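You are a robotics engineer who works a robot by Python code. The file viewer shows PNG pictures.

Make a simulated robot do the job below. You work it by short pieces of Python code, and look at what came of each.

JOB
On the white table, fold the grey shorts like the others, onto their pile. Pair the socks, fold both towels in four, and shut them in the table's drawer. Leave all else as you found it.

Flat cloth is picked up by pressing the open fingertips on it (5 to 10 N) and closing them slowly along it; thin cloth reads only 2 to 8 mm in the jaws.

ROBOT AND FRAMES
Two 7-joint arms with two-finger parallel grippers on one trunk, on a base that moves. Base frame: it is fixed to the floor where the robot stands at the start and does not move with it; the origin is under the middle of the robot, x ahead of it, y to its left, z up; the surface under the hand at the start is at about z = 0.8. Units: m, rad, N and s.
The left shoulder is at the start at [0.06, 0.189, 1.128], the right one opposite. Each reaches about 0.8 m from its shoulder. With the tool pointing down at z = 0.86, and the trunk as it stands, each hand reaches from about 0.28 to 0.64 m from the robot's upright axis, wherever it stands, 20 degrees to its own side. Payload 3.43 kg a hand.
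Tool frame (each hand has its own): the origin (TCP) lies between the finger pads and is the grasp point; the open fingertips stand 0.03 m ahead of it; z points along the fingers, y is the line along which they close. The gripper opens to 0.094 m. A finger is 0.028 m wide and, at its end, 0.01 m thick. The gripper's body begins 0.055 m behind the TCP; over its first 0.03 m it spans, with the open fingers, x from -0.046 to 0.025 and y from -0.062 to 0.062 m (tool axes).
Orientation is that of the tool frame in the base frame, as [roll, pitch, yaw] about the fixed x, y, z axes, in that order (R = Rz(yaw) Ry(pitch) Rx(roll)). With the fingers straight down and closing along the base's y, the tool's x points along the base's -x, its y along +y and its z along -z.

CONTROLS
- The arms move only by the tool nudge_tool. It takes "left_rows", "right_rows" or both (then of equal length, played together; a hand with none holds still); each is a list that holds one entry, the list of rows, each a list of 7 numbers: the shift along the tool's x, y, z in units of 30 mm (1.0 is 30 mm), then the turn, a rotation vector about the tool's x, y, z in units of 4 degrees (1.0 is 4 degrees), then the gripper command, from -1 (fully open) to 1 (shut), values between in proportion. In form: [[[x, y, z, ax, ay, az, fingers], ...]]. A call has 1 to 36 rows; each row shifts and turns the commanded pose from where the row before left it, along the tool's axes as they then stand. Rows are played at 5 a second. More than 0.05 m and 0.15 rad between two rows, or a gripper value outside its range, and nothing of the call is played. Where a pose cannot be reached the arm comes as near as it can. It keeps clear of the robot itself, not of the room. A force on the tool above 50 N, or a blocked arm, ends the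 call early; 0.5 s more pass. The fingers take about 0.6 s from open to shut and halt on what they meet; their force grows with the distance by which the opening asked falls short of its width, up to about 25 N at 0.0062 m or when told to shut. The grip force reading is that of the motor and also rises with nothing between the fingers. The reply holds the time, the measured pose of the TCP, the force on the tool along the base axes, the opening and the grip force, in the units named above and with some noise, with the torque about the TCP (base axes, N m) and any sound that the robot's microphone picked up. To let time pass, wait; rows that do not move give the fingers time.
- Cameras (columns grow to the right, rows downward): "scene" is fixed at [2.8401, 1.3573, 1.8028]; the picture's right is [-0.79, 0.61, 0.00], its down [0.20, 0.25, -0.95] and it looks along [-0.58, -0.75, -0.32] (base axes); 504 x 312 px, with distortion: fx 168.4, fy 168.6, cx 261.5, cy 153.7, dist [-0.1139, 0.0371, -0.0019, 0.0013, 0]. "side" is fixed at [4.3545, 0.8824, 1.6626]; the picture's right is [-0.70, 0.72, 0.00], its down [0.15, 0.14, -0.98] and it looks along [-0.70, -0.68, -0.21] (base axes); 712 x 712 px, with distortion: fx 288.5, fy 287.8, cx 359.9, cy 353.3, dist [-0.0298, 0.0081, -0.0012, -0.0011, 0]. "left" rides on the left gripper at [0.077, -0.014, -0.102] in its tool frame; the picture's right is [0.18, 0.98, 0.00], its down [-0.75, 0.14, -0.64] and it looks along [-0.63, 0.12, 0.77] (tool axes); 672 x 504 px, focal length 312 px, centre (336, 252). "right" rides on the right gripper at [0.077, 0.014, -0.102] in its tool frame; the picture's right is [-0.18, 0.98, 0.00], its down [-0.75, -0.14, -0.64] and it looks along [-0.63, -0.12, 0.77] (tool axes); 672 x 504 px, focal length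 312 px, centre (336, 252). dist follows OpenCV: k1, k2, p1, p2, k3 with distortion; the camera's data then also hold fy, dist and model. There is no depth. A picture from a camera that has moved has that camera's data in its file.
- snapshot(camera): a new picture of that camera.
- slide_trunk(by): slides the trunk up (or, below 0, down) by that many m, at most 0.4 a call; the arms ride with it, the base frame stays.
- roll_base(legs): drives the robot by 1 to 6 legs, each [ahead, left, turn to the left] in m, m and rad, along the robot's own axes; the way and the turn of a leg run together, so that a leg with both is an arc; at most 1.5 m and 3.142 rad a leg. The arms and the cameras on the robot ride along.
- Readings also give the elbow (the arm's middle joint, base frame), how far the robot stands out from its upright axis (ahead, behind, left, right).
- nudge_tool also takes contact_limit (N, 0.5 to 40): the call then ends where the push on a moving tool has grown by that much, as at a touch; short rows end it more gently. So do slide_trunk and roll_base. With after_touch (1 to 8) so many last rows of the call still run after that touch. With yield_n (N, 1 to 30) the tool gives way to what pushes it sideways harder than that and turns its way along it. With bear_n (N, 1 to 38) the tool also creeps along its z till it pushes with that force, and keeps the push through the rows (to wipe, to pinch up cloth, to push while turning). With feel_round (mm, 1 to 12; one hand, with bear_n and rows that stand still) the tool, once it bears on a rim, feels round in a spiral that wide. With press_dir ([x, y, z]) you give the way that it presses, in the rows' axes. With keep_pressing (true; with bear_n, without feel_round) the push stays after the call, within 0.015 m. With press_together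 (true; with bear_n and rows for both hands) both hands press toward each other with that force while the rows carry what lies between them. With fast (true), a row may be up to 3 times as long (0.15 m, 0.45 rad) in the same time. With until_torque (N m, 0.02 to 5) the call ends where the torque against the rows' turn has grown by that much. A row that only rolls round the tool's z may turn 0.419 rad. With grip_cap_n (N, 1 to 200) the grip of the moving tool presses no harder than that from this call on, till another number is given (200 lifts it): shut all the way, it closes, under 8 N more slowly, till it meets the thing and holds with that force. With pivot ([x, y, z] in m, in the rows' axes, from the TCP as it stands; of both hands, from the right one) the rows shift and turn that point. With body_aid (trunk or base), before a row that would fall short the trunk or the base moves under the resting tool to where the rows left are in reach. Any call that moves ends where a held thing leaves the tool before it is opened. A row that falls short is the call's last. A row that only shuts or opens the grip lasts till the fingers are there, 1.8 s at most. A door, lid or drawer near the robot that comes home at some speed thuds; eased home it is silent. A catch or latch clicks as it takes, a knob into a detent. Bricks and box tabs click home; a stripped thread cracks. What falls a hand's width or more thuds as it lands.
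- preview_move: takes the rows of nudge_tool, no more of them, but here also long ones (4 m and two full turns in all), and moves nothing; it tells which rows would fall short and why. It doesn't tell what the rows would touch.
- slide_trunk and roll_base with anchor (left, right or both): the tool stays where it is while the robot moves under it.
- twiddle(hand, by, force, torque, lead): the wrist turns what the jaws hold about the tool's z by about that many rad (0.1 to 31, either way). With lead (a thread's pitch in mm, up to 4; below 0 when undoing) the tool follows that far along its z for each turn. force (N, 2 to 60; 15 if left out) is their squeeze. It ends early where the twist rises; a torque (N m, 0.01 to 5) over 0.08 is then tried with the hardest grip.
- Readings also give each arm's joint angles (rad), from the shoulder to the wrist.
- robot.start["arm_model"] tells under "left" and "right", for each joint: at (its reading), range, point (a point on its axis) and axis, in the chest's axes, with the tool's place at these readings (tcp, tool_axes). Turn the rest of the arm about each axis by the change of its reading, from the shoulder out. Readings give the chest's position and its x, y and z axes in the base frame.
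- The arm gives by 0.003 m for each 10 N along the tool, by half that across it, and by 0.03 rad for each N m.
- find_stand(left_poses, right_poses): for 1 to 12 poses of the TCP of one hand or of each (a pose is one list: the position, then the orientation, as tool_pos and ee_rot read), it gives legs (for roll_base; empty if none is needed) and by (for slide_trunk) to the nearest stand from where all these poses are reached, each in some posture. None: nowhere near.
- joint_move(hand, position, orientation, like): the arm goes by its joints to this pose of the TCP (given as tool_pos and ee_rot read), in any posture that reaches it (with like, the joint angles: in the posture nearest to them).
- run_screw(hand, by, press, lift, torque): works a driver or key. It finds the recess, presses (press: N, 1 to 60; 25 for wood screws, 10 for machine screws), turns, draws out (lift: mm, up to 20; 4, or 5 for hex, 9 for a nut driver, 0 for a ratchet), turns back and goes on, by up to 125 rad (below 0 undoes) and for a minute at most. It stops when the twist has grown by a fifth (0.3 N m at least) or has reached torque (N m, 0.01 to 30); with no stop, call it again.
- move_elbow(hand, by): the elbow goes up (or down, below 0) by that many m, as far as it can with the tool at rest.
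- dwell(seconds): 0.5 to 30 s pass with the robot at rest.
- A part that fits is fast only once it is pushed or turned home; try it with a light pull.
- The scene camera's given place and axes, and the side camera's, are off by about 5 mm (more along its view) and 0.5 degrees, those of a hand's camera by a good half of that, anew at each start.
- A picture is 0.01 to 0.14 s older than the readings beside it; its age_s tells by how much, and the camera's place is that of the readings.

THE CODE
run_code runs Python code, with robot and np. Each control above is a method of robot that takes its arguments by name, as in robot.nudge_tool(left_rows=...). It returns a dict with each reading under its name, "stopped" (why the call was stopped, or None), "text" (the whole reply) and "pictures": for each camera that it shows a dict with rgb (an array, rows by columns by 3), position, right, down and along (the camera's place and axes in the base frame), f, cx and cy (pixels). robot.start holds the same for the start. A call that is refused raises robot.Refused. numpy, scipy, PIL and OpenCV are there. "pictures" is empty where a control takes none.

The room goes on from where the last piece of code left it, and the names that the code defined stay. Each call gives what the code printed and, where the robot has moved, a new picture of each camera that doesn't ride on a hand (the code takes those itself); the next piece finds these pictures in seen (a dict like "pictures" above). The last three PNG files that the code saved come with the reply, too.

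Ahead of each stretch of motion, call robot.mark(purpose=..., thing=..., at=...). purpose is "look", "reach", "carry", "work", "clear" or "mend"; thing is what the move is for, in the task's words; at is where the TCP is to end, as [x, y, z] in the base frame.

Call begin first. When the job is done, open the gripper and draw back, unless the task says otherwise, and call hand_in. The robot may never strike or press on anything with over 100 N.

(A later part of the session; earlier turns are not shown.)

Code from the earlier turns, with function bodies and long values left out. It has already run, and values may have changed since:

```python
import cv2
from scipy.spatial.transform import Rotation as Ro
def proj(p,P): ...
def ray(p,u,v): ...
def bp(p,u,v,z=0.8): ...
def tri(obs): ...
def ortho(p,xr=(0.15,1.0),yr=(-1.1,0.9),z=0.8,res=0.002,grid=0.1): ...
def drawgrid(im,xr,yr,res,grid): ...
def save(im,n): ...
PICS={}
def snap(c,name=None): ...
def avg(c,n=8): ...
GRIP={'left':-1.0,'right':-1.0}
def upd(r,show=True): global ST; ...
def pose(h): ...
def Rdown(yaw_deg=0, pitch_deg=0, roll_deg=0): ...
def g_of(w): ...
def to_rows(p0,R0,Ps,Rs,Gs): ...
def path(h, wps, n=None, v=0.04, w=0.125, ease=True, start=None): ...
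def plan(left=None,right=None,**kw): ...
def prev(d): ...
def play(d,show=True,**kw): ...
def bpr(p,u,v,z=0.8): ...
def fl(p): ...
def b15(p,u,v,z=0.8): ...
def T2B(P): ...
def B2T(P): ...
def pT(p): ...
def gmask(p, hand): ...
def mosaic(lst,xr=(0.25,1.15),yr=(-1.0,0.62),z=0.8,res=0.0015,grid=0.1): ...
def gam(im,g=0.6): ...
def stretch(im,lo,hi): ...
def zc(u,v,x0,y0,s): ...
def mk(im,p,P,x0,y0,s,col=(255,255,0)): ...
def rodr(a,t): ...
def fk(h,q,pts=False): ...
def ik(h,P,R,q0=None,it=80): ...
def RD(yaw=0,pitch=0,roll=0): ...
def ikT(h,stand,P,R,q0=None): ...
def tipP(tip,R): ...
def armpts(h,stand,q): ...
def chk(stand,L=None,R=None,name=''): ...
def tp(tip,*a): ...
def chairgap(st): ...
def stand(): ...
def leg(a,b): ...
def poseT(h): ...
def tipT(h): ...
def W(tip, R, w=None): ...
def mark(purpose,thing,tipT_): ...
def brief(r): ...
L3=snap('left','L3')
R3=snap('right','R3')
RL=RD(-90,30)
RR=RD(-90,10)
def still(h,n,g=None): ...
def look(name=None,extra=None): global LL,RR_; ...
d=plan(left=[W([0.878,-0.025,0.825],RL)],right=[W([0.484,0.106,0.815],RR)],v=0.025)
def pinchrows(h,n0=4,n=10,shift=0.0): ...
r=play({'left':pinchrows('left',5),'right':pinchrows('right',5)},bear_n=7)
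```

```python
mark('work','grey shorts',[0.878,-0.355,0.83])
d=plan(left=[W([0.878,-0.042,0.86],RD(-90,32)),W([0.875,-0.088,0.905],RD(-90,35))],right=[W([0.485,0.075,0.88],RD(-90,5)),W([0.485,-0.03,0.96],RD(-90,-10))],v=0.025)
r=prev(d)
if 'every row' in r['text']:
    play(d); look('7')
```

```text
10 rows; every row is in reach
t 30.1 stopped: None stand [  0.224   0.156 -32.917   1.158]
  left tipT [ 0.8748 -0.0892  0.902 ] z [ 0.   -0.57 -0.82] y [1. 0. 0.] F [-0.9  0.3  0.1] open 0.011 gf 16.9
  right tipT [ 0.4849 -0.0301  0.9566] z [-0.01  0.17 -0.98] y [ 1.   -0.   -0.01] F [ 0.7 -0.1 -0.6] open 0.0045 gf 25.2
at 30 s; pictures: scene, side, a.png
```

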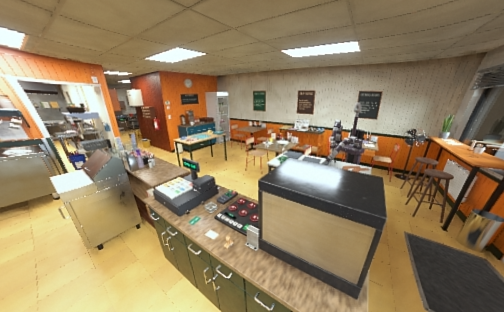

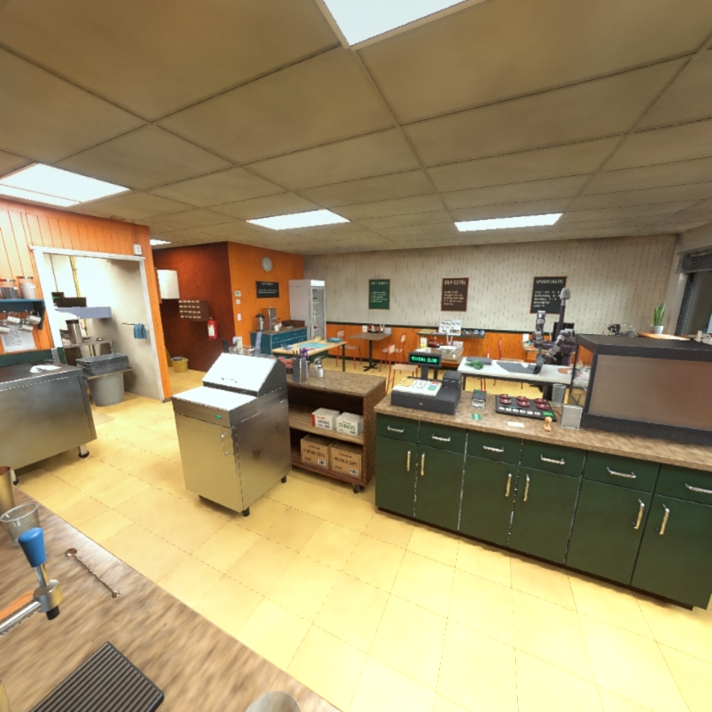

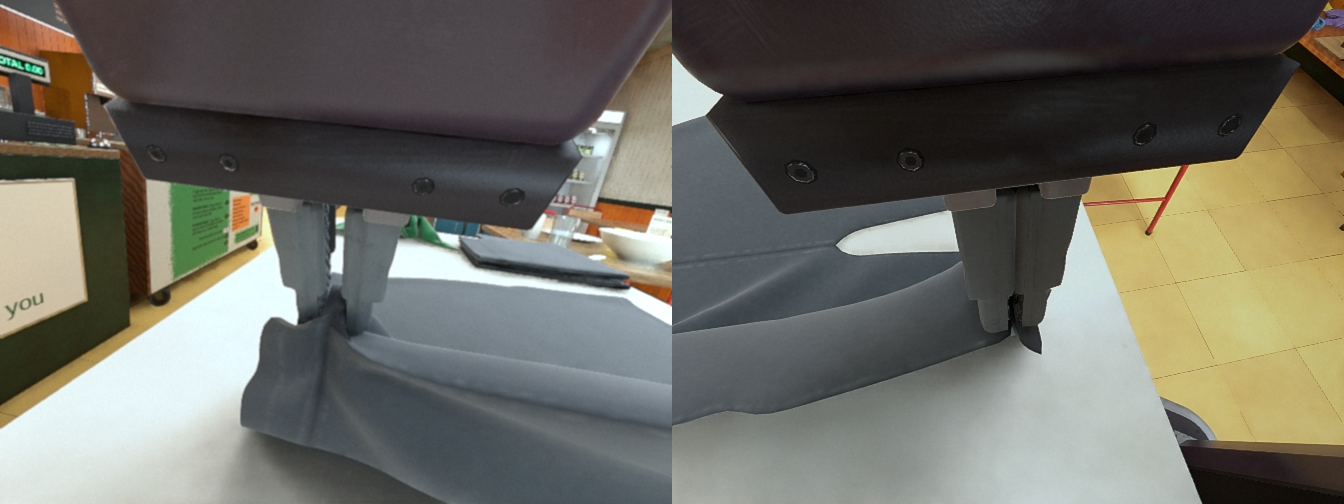

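```python
print('chair leg',B2T(bpr(RR_,1148-672,234,0)))
s=stand()
r=upd(robot.roll_base(legs=[leg(s,(0.228,s[1]-0.20,s[2]))]))
look('8')
```

```text
chair leg [-0.28267609 -0.58360716  0.        ]
t 32.5 stopped: None stand [  0.229  -0.044 -32.781   1.158]
  left tipT [ 0.8798 -0.2878  0.9014] z [ 0.   -0.57 -0.82] y [1. 0. 0.] F [-0.2  0.8  0.1] open 0.011 gf 16.8
  right tipT [ 0.4895 -0.2297  0.9561] z [-0.01  0.18 -0.98] y [ 1.   -0.   -0.01] F [ 0.9 -0.1 -0.6] open 0.0045 gf 24.8
at 32 s; pictures: scene, side, a.png
```

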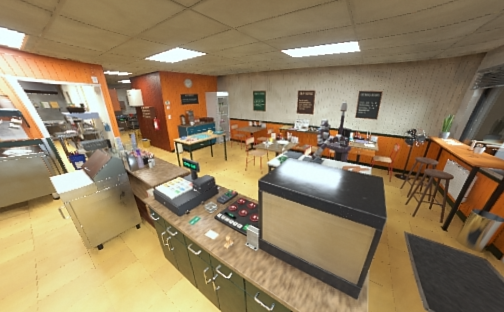

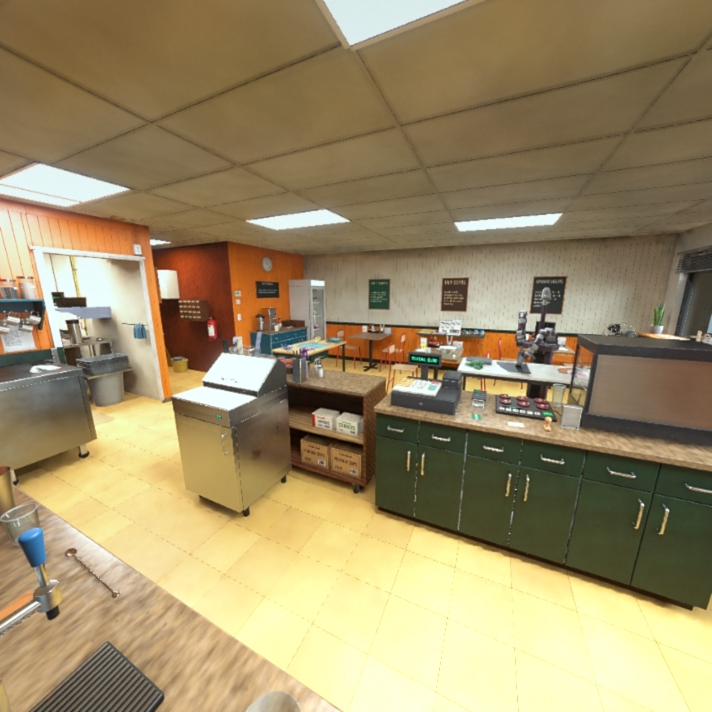

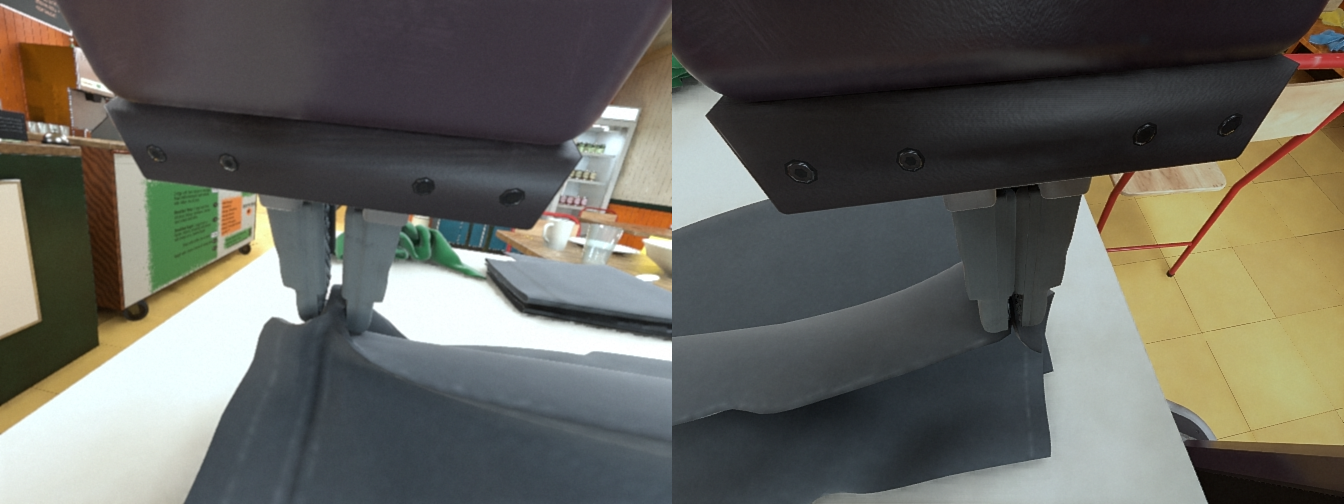

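```python
s=stand()
r=upd(robot.roll_base(legs=[leg(s,(0.232,s[1]-0.20,s[2]))],anchor='left'))
look('9')
for fw in (10,15,20,25,30):
    for out in (-10,-20,-30):
        chk(stand(),tp([0.878,-0.352,0.83],-90,out,fw),None,f'{fw} {out}')
```

```text
t 37.1 stopped: None stand [  0.231  -0.244 -32.515   1.158]
  left tipT [ 0.8781 -0.2857  0.9017] z [ 0.   -0.57 -0.82] y [ 1.    0.01 -0.  ] F [-3.9 -1.2  1.2] open 0.0067 gf 5.8
  right tipT [ 0.4949 -0.4286  0.9566] z [-0.01  0.18 -0.98] y [ 1.    0.   -0.01] F [ 3.7  1.9 -1.1] open 0.0045 gf 25.0
10 -10 l err 0.000 q [ 0.   1.2  0.1  1.  -0.3  0.8 -0.8] 
10 -20 l err 0.011 q [-0.   1.4 -0.1  1.  -0.5  0.9 -0.6] 
10 -30 l err 0.046 q [-0.1  1.4 -0.2  1.2 -0.6  0.9 -0.5] 
15 -10 l err 0.000 q [ 0.   1.2  0.1  1.1 -0.5  0.7 -0.6] 
15 -20 l err 0.000 q [-0.1  1.3  0.1  0.9 -0.6  0.9 -0.5] 
15 -30 l err 0.034 q [-0.1  1.5 -0.4  1.3 -0.7  0.9 -0.4] 
20 -10 l err 0.000 q [-0.   1.1  0.2  1.2 -0.7  0.6 -0.4] 
20 -20 l err 0.000 q [-0.1  1.2  0.1  1.  -0.7  0.8 -0.4] 
20 -30 l err 0.024 q [-0.1  1.5 -0.4  1.2 -0.8  0.9 -0.3] 
25 -10 l err 0.000 q [-0.   1.1  0.3  1.2 -0.9  0.5 -0.2] 
25 -20 l err 0.000 q [-0.1  1.2  0.2  1.1 -0.8  0.8 -0.2] 
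25 -30 l err 0.015 q [-0.1  1.5 -0.3  1.2 -0.8  0.9 -0.2] 
30 -10 l err 0.000 q [-0.1  1.   0.4  1.2 -1.1  0.5  0.1] 
30 -20 l err 0.000 q [-0.1  1.2  0.2  1.1 -1.   0.7 -0. ] 
30 -30 l err 0.009 q [-0.2  1.5 -0.3  1.2 -0.9  0.9 -0. ]
at 38 s; pictures: scene, side, a.png
```

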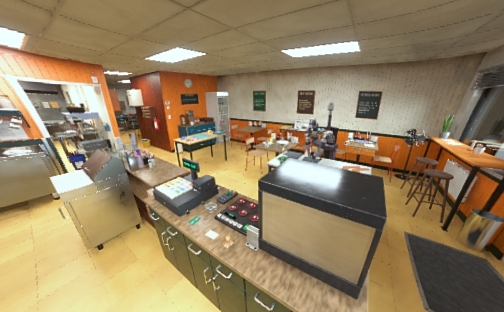

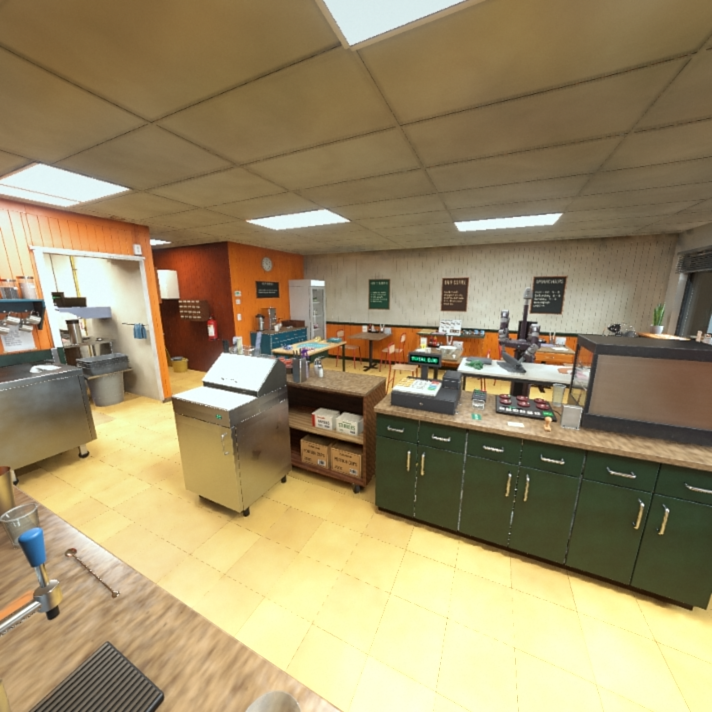

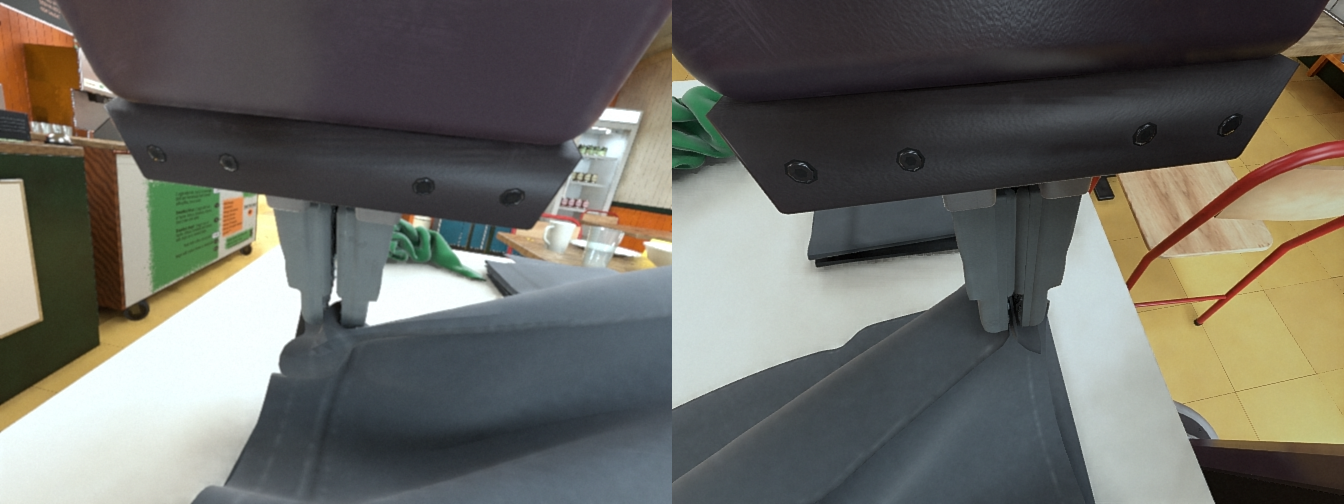

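```python
d=plan(left=[W([0.866,-0.312,0.88],RD(-90,10,6)),W([0.868,-0.345,0.838],RD(-90,-20,17))],right=[W([0.495,-0.44,0.91],RD(-90,-25)),W([0.490,-0.468,0.838],RD(-90,-42))],v=0.02,w=0.1)
r=prev(d)
if 'every row' in r['text']:
    play(d); look('10')
    save(np.hstack([ortho(pT(LL),(0.7,1.0),(-0.52,-0.22),0.805,0.0006,0.05),ortho(pT(RR_),(0.35,0.65),(-0.62,-0.32),0.805,0.0006,0.05)]),'b')
```

```text
12 rows; every row is in reach
t 40.7 stopped: None stand [  0.232  -0.245 -32.515   1.158]
  left tipT [ 0.8678 -0.3456  0.8384] z [ 0.28  0.34 -0.9 ] y [0.95 0.   0.3 ] F [-0.4 -0.4 -0.1] open 0.0027 gf 24.9
  right tipT [ 0.4896 -0.4685  0.8383] z [ 0.    0.67 -0.74] y [ 1. -0.  0.] F [0.9 0.7 1.1] open 0.0045 gf 25.3
at 41 s; pictures: scene, side, a.png, b.png
```

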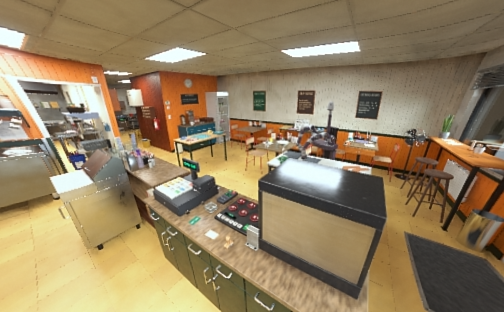

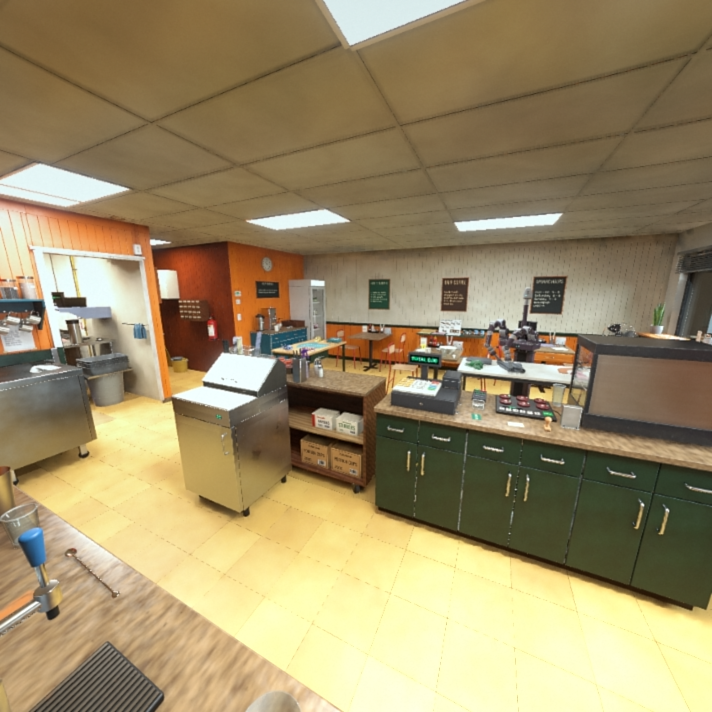

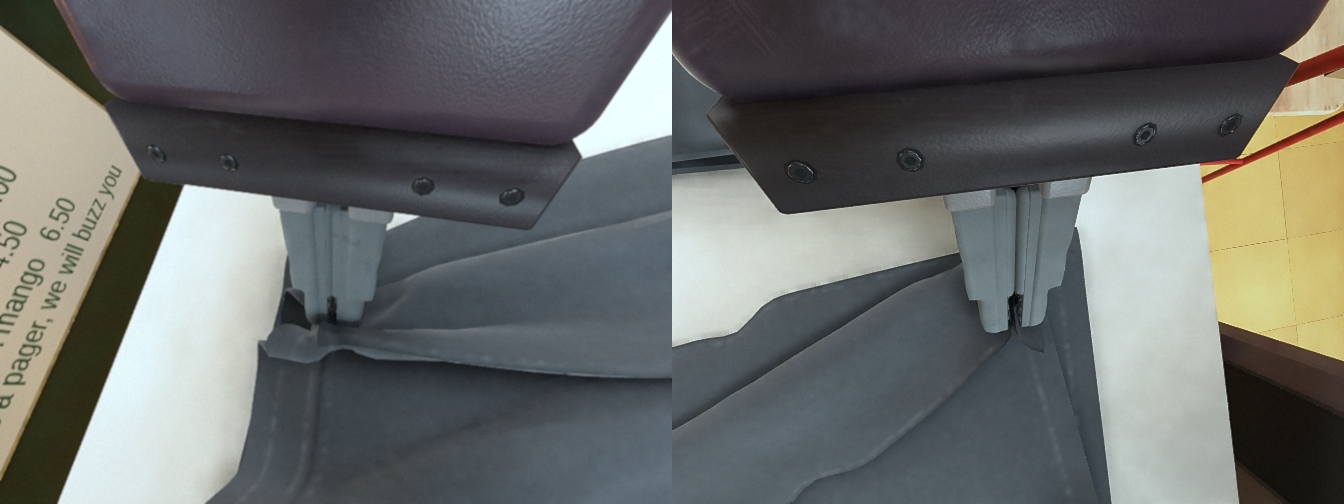

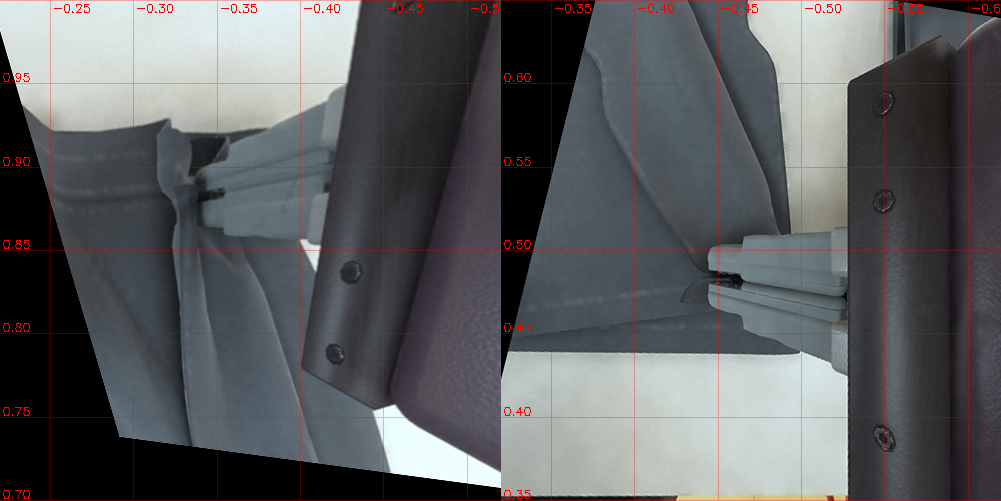

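```python
mark('clear','grey shorts',[0.68,-0.2,1.02])
pl,Rl=poseT('left');pr,Rr=poseT('right')
d={'left':[[0,0,0,0,0,0,g_of(w)] for w in (0.02,0.04,0.06,0.06)],'right':[[0,0,0,0,0,0,g_of(w)] for w in (0.02,0.04,0.06,0.06)]}
GRIP['left']=GRIP['right']=g_of(0.06)
d2=plan(left=[W([0.855,-0.365,0.89],RD(-90,-12,15)),W([0.70,-0.22,1.03],RD(-90,5),0.094)],right=[W([0.485,-0.50,0.89],RD(-90,-35)),W([0.46,-0.47,1.03],RD(-20,0),0.094)])
d={h:d[h]+d2[h] for h in d}
r=prev(d)
if 'every row' in r['text']:
    play(d); look('11')
    save(np.hstack([ortho(pT(LL),(0.38,1.0),(-0.62,-0.1),0.81,0.001,0.05),ortho(pT(RR_),(0.38,1.0),(-0.62,-0.1),0.81,0.001,0.05)]),'b')
```

```text
18 rows; every row is in reach
t 45.5 stopped: None stand [  0.231  -0.244 -32.515   1.161]
  left tipT [ 0.7016 -0.2187  1.0303] z [-0.   -0.09 -1.  ] y [ 1. -0. -0.] F [0.  0.  0.1] open 0.0924 gf 0.0
  right tipT [ 0.4609 -0.4704  1.0291] z [-0.  0. -1.] y [0.34 0.94 0.  ] F [ 0.2 -0.1  0.1] open 0.0925 gf 0.0
at 46 s; pictures: scene, side, a.png, b.png
```

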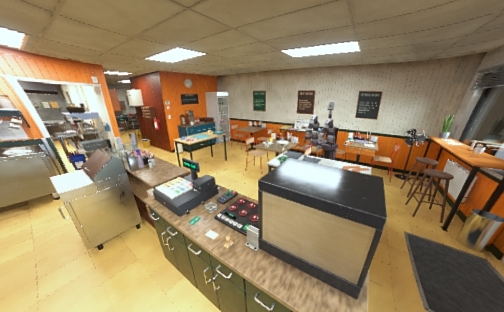

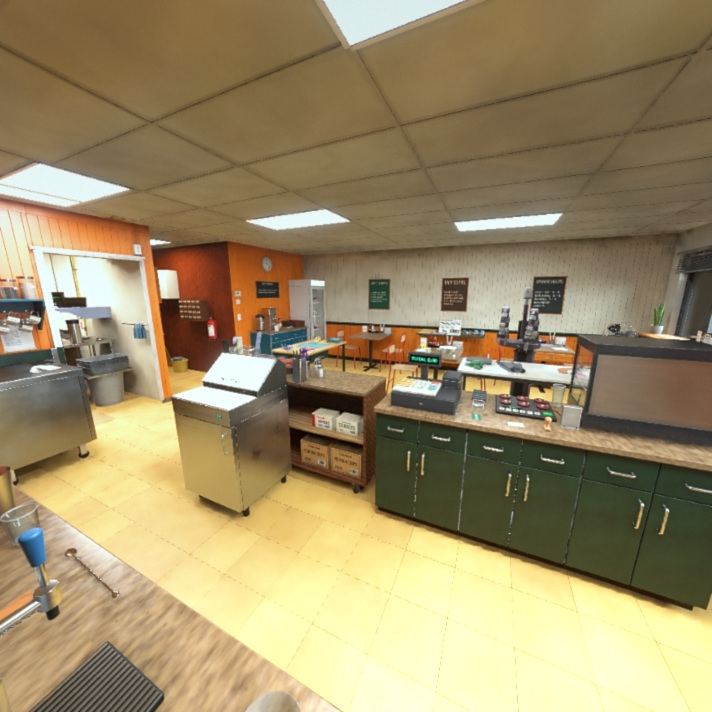

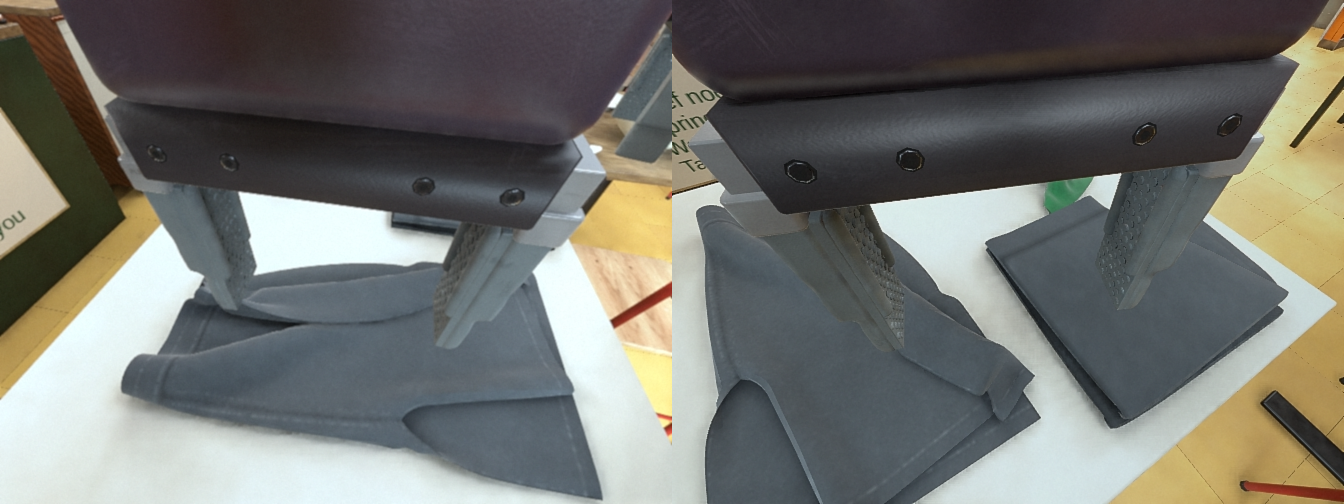

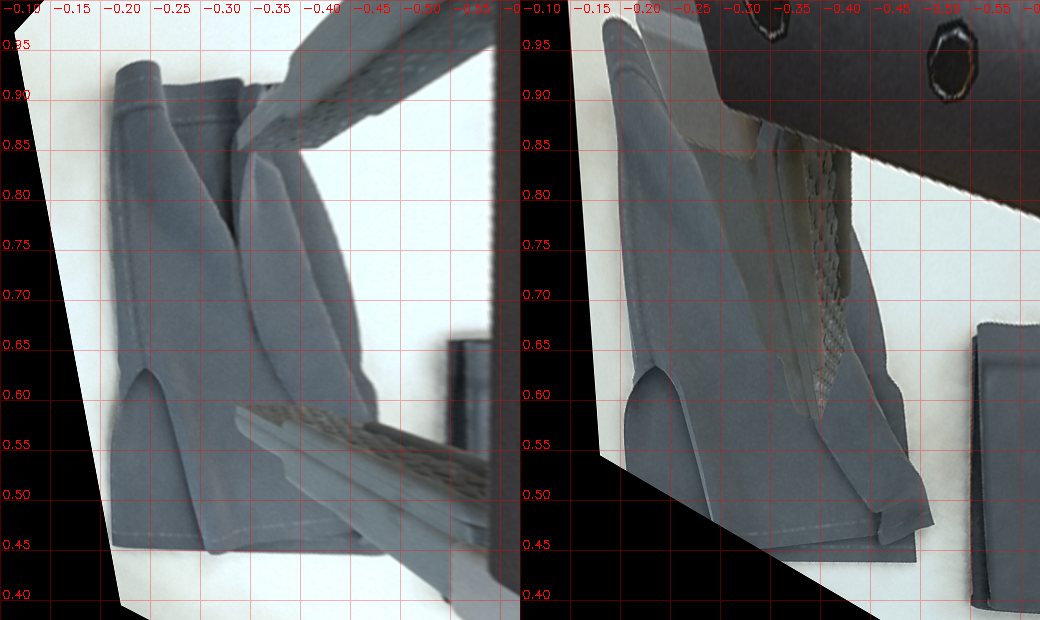

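```python
La=avg('left',6);Ra=avg('right',6)
save(stretch(cv2.resize(fl(La)[230:504,100:620],None,fx=2.6,fy=2.6,interpolation=cv2.INTER_CUBIC),30,160),'a')
save(stretch(cv2.resize(fl(Ra)[190:504,0:400],None,fx=3,fy=3,interpolation=cv2.INTER_CUBIC),30,160),'b')
```

```text
at 46 s; pictures: a.png, b.png
```

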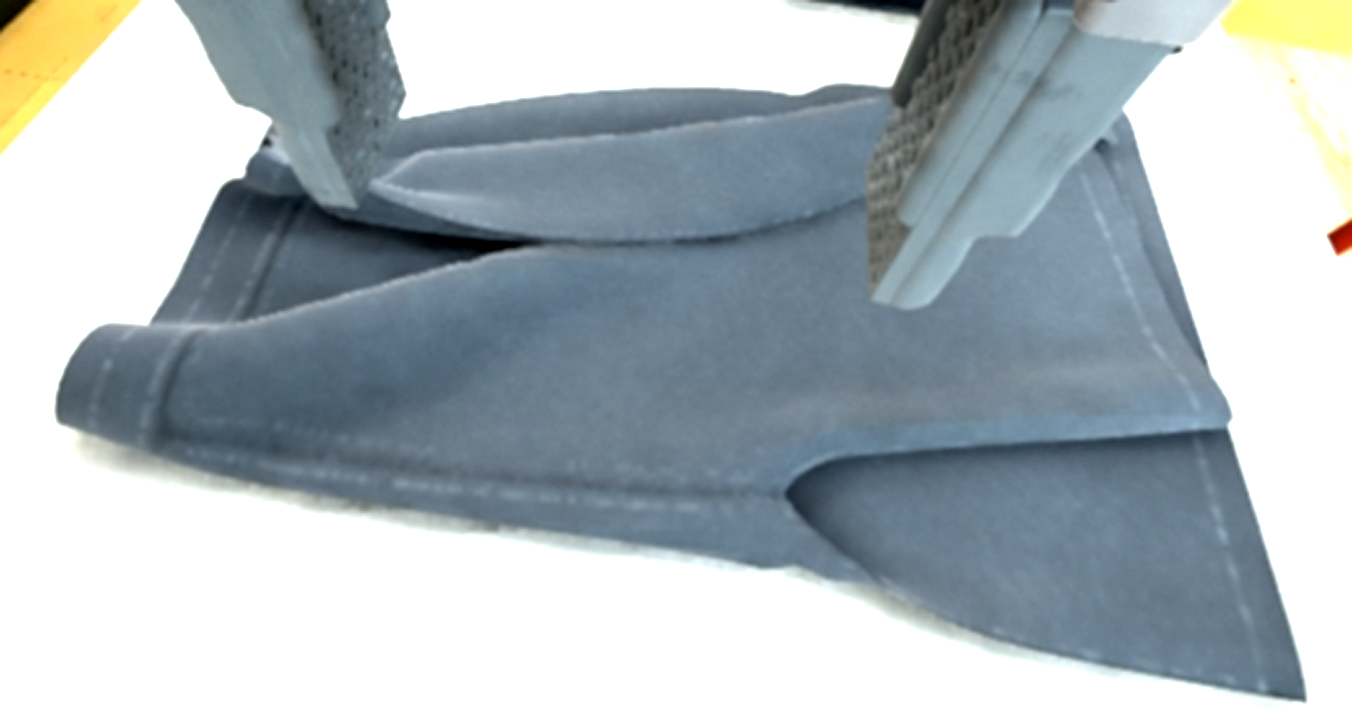

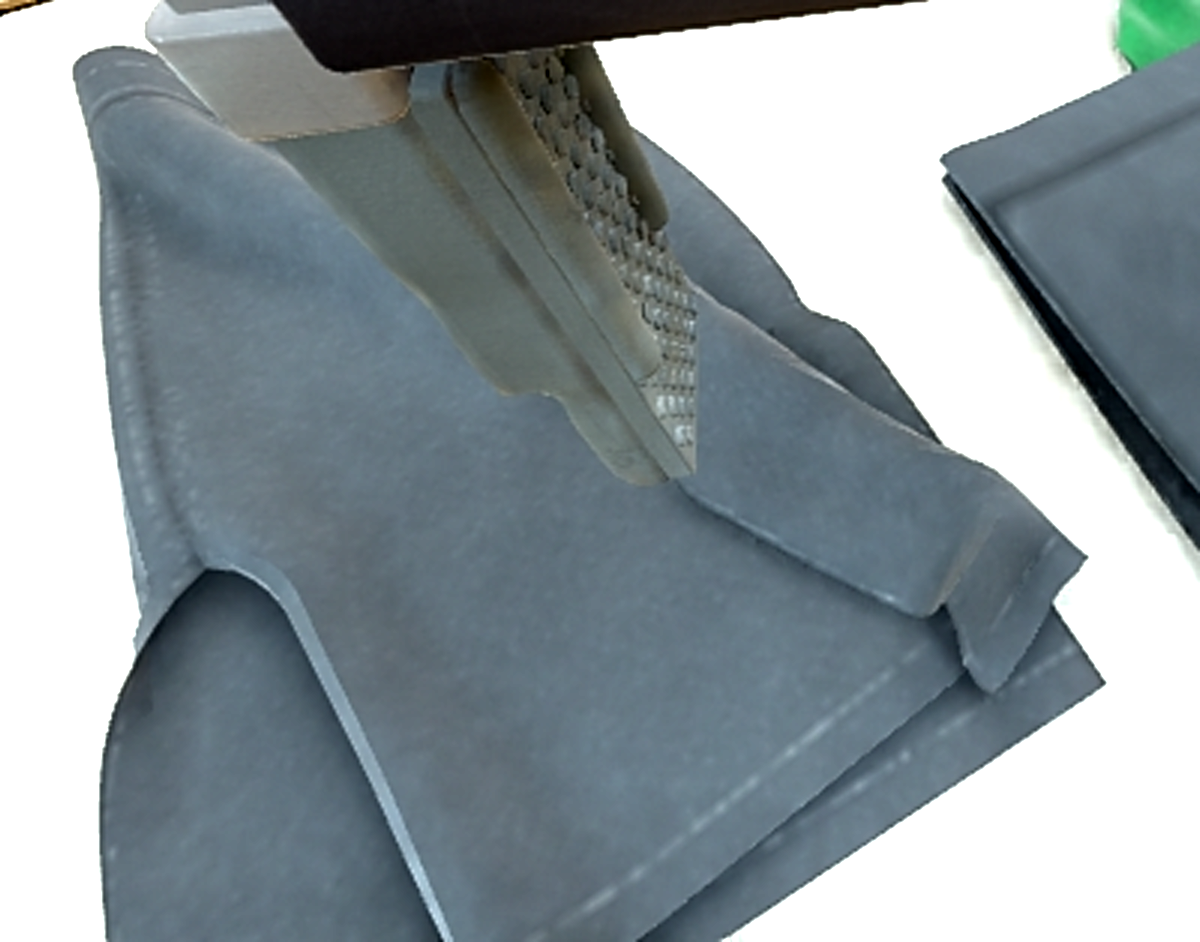

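```python
for n,a,b in [('crotch',(787,495),(207,568)),('bulge top',(105,325),(115,48))]:
    X,e=tri([(La,*zc(*a,100,230,2.6)),(Ra,*zc(*b,0,190,3))]); print(n,B2T(X).round(3),e)
mark('mend','grey shorts',[0.70,-0.255,0.806])
d=plan(left=[W([0.705,-0.295,0.87],RD(-90,0),0.055),W([0.705,-0.30,0.814],RD(-90,0),0.055)],right=[W([0.51,-0.37,0.88],RD(-85,0),0.055),W([0.515,-0.36,0.813],RD(-85,0),0.055)])
r=prev(d)
if 'every row' in r['text']:
    play(d)
    play({'left':still('left',7),'right':still('right',7)},bear_n=2.5)
    look('12')
```

```text
crotch [ 0.631 -0.241  0.817] [array([-1.3, -1.6]), array([-1.2,  1.7])]
bulge top [ 0.894 -0.236  0.862] [array([-1.1, -2.1]), array([-0.4,  1.6])]
12 rows; every row is in reach
t 49.2 stopped: None stand [  0.231  -0.244 -32.515   1.162]
  left tipT [ 0.7048 -0.3009  0.8135] z [-0. -0. -1.] y [ 1. -0. -0.] F [ 0.1 -0.3  0. ] open 0.0549 gf 0.1
  right tipT [ 0.5161 -0.3603  0.8132] z [ 0.  0. -1.] y [1.   0.09 0.  ] F [ 0.2 -0.1  0.1] open 0.0549 gf 0.0
t 51.0 stopped: None stand [  0.231  -0.244 -32.515   1.162]
  left tipT [ 0.705  -0.301   0.8089] z [-0. -0. -1.] y [ 1. -0. -0.] F [0.1 0.5 1.9] open 0.0549 gf 0.0
  right tipT [ 0.5161 -0.3607  0.8089] z [ 0.  0. -1.] y [1.   0.09 0.  ] F [0.  0.1 0.2] open 0.0549 gf 0.1
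at 51 s; pictures: scene, side, a.png
```

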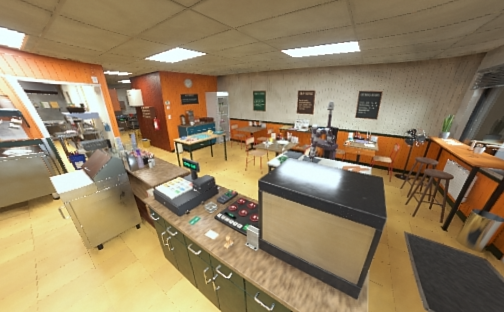

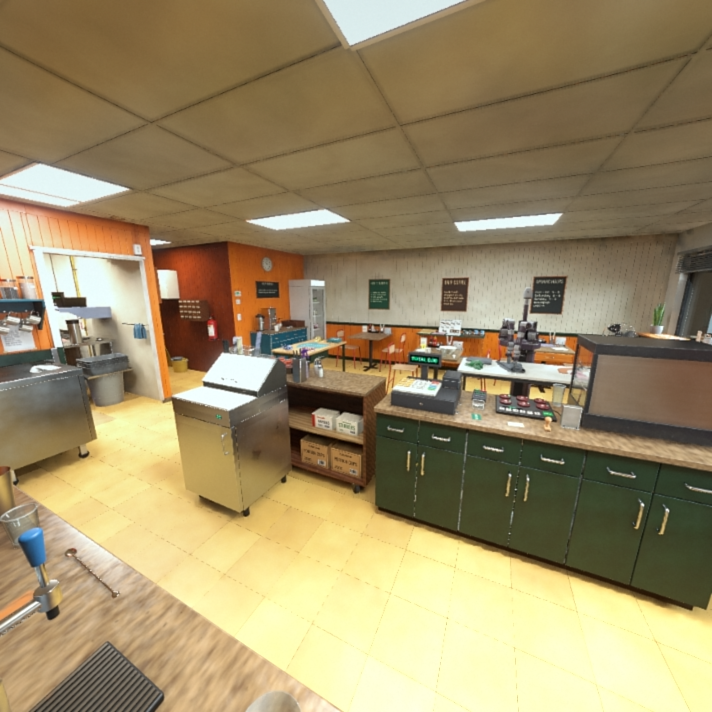

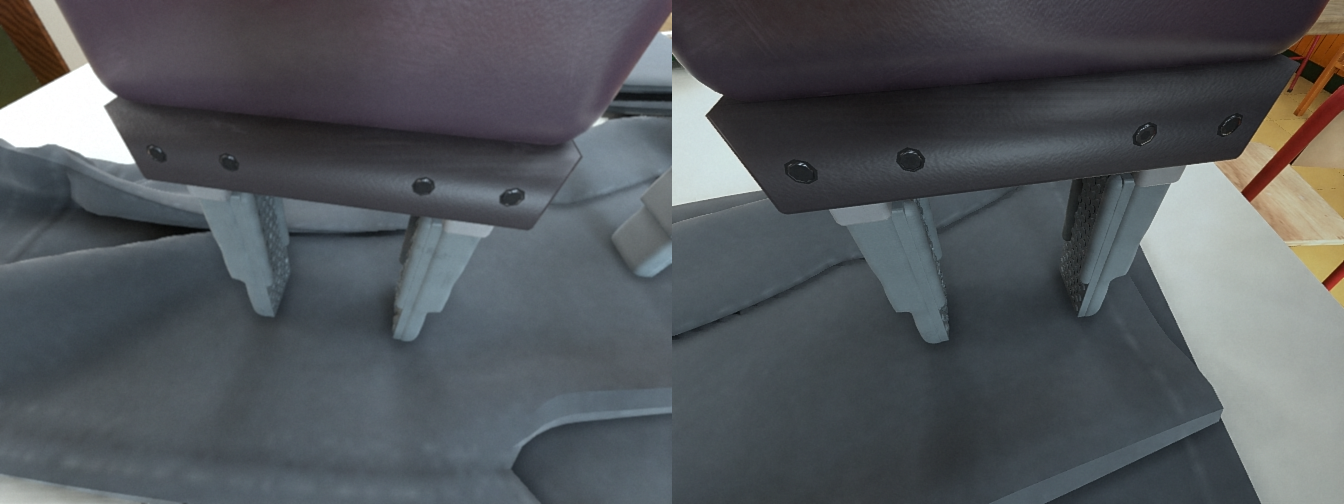

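```python
def lin(h,dT,n,yaw=0,g=None):
    p,R=pose(h); t=np.arange(1,n+1)/n
    return to_rows(p,R,[p+T2B(dT)*x for x in t],[Ro.from_euler('z',yaw*x,degrees=True)*R for x in t],[GRIP[h] if g is None else GRIP[h]+(g-GRIP[h])*x for x in t])
play({'left':still('left',4)+lin('left',[0,0.022,0],6),'right':still('right',4)+lin('right',[0,0.038,0],6,-2.5)},bear_n=2.5)
L12,R12=LL,RR_
look('13')
save(np.hstack([ortho(pT(R12),(0.38,0.66),(-0.5,-0.2),0.808,0.0006,0.05),ortho(pT(RR_),(0.38,0.66),(-0.5,-0.2),0.808,0.0006,0.05)]),'b')
save(np.hstack([ortho(pT(L12),(0.56,0.9),(-0.45,-0.15),0.808,0.0006,0.05),ortho(pT(LL),(0.56,0.9),(-0.45,-0.15),0.808,0.0006,0.05)]),'c')
```

```text
t 53.5 stopped: None stand [  0.231  -0.244 -32.515   1.162]
  left tipT [ 0.705  -0.2787  0.8085] z [ 0.   -0.01 -1.  ] y [ 1. -0.  0.] F [ 0.9 -1.   2.9] open 0.0548 gf 0.1
  right tipT [ 0.5165 -0.3228  0.8066] z [ 0. -0. -1.] y [1.   0.04 0.  ] F [-0.7 -1.2  2.4] open 0.0549 gf 0.0
at 54 s; pictures: scene, side, a.png, b.png, c.png
```

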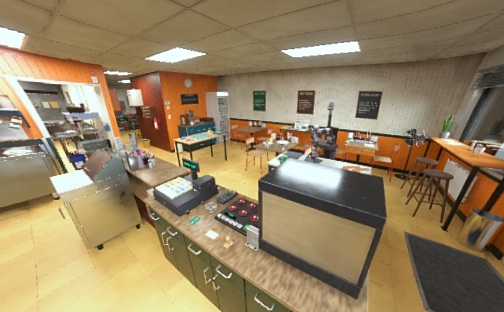

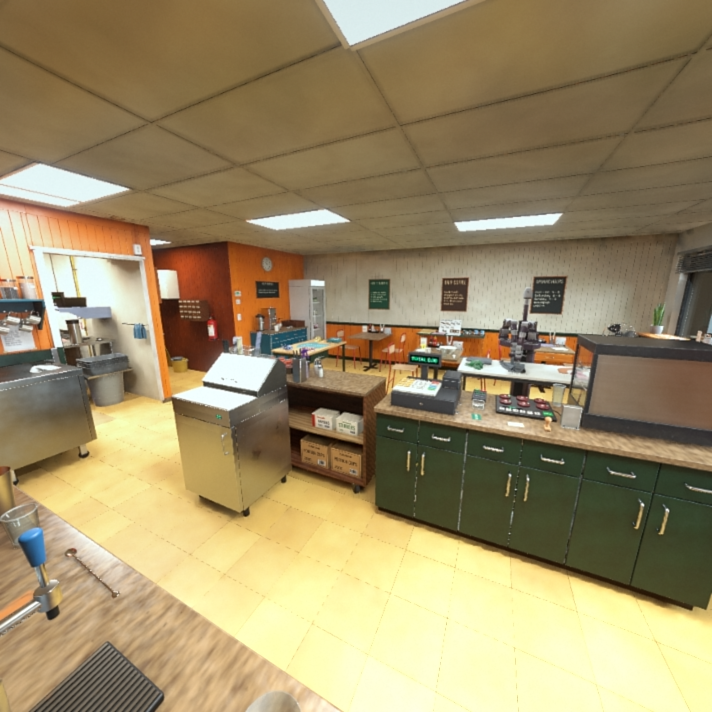

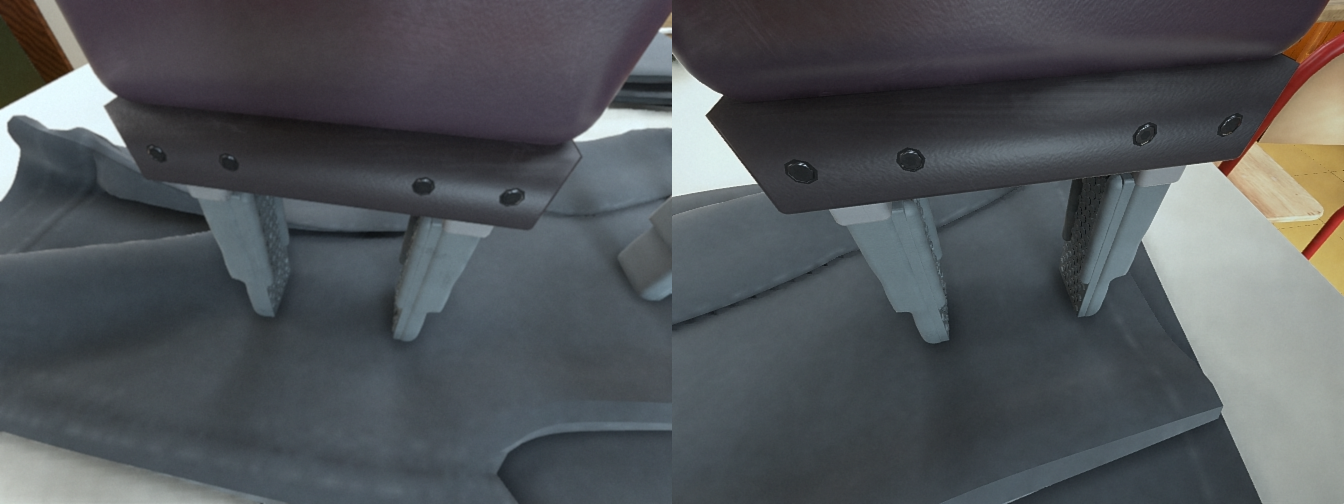

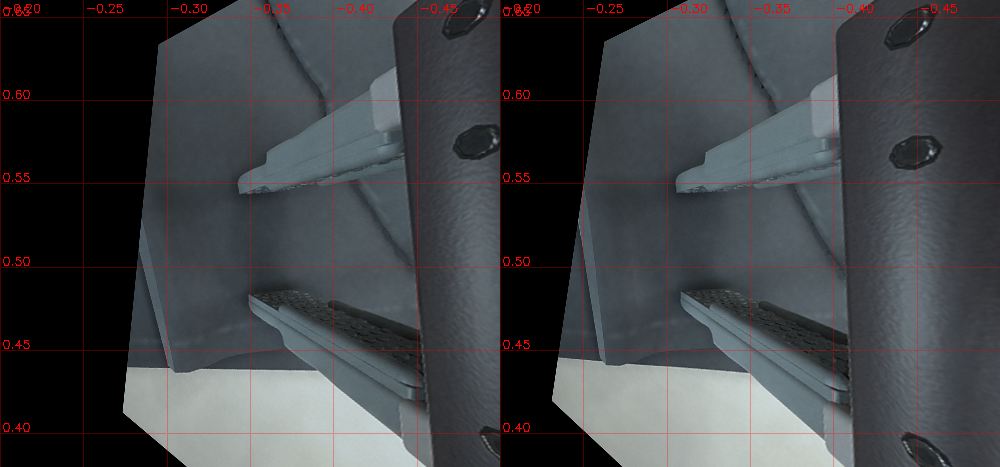

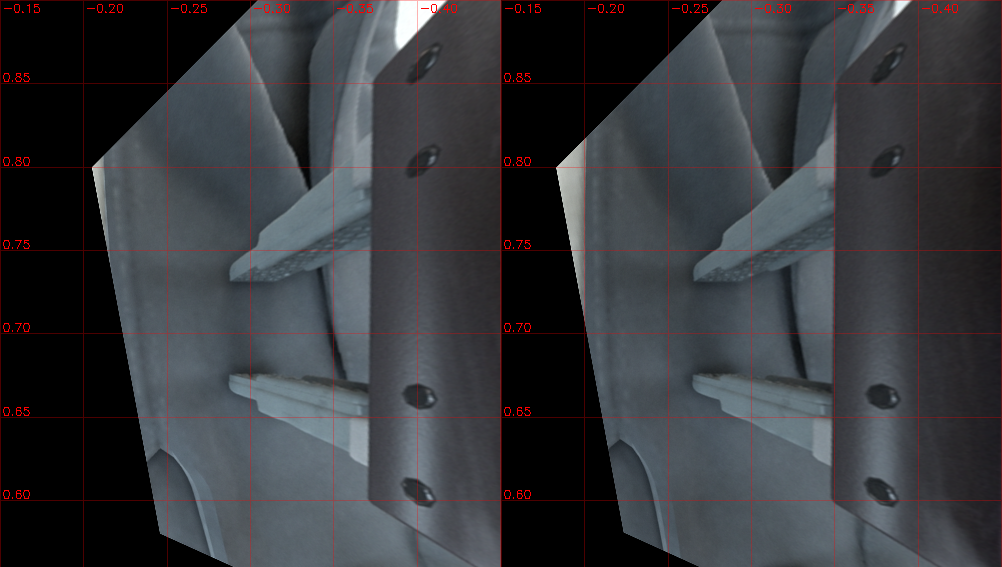

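```python
mark('mend','grey shorts',[0.89,-0.33,0.84])
d=plan(left=[W([0.705,-0.28,0.85],RD(-85,0)),W([0.76,-0.30,0.92],RD(-40,8)),W([0.85,-0.325,0.92],RD(0,15),0.06)],right=[W([0.513,-0.33,0.85],RD(-80,0)),W([0.455,-0.435,0.90],RD(0,0),0.06)])
r=prev(d)
if 'every row' in r['text']:
    play(d); look('14')
    save(stretch(cv2.resize(fl(LL)[170:504,60:620],None,fx=2,fy=2,interpolation=cv2.INTER_CUBIC),20,190),'b')
    save(stretch(cv2.resize(fl(RR_)[170:504,60:620],None,fx=2,fy=2,interpolation=cv2.INTER_CUBIC),20,190),'c')
```

```text
15 rows; every row is in reach
t 57.2 stopped: None stand [  0.231  -0.244 -32.515   1.162]
  left tipT [ 0.8501 -0.3262  0.9185] z [ 0.26  0.01 -0.97] y [0.   1.   0.01] F [-0.2 -0.  -0.1] open 0.0579 gf 0.0
  right tipT [ 0.4553 -0.4348  0.9   ] z [-0.01 -0.   -1.  ] y [ 0.  1. -0.] F [0.1 0.1 0. ] open 0.0609 gf 0.0
at 57 s; pictures: scene, side, a.png, b.png, c.png
```

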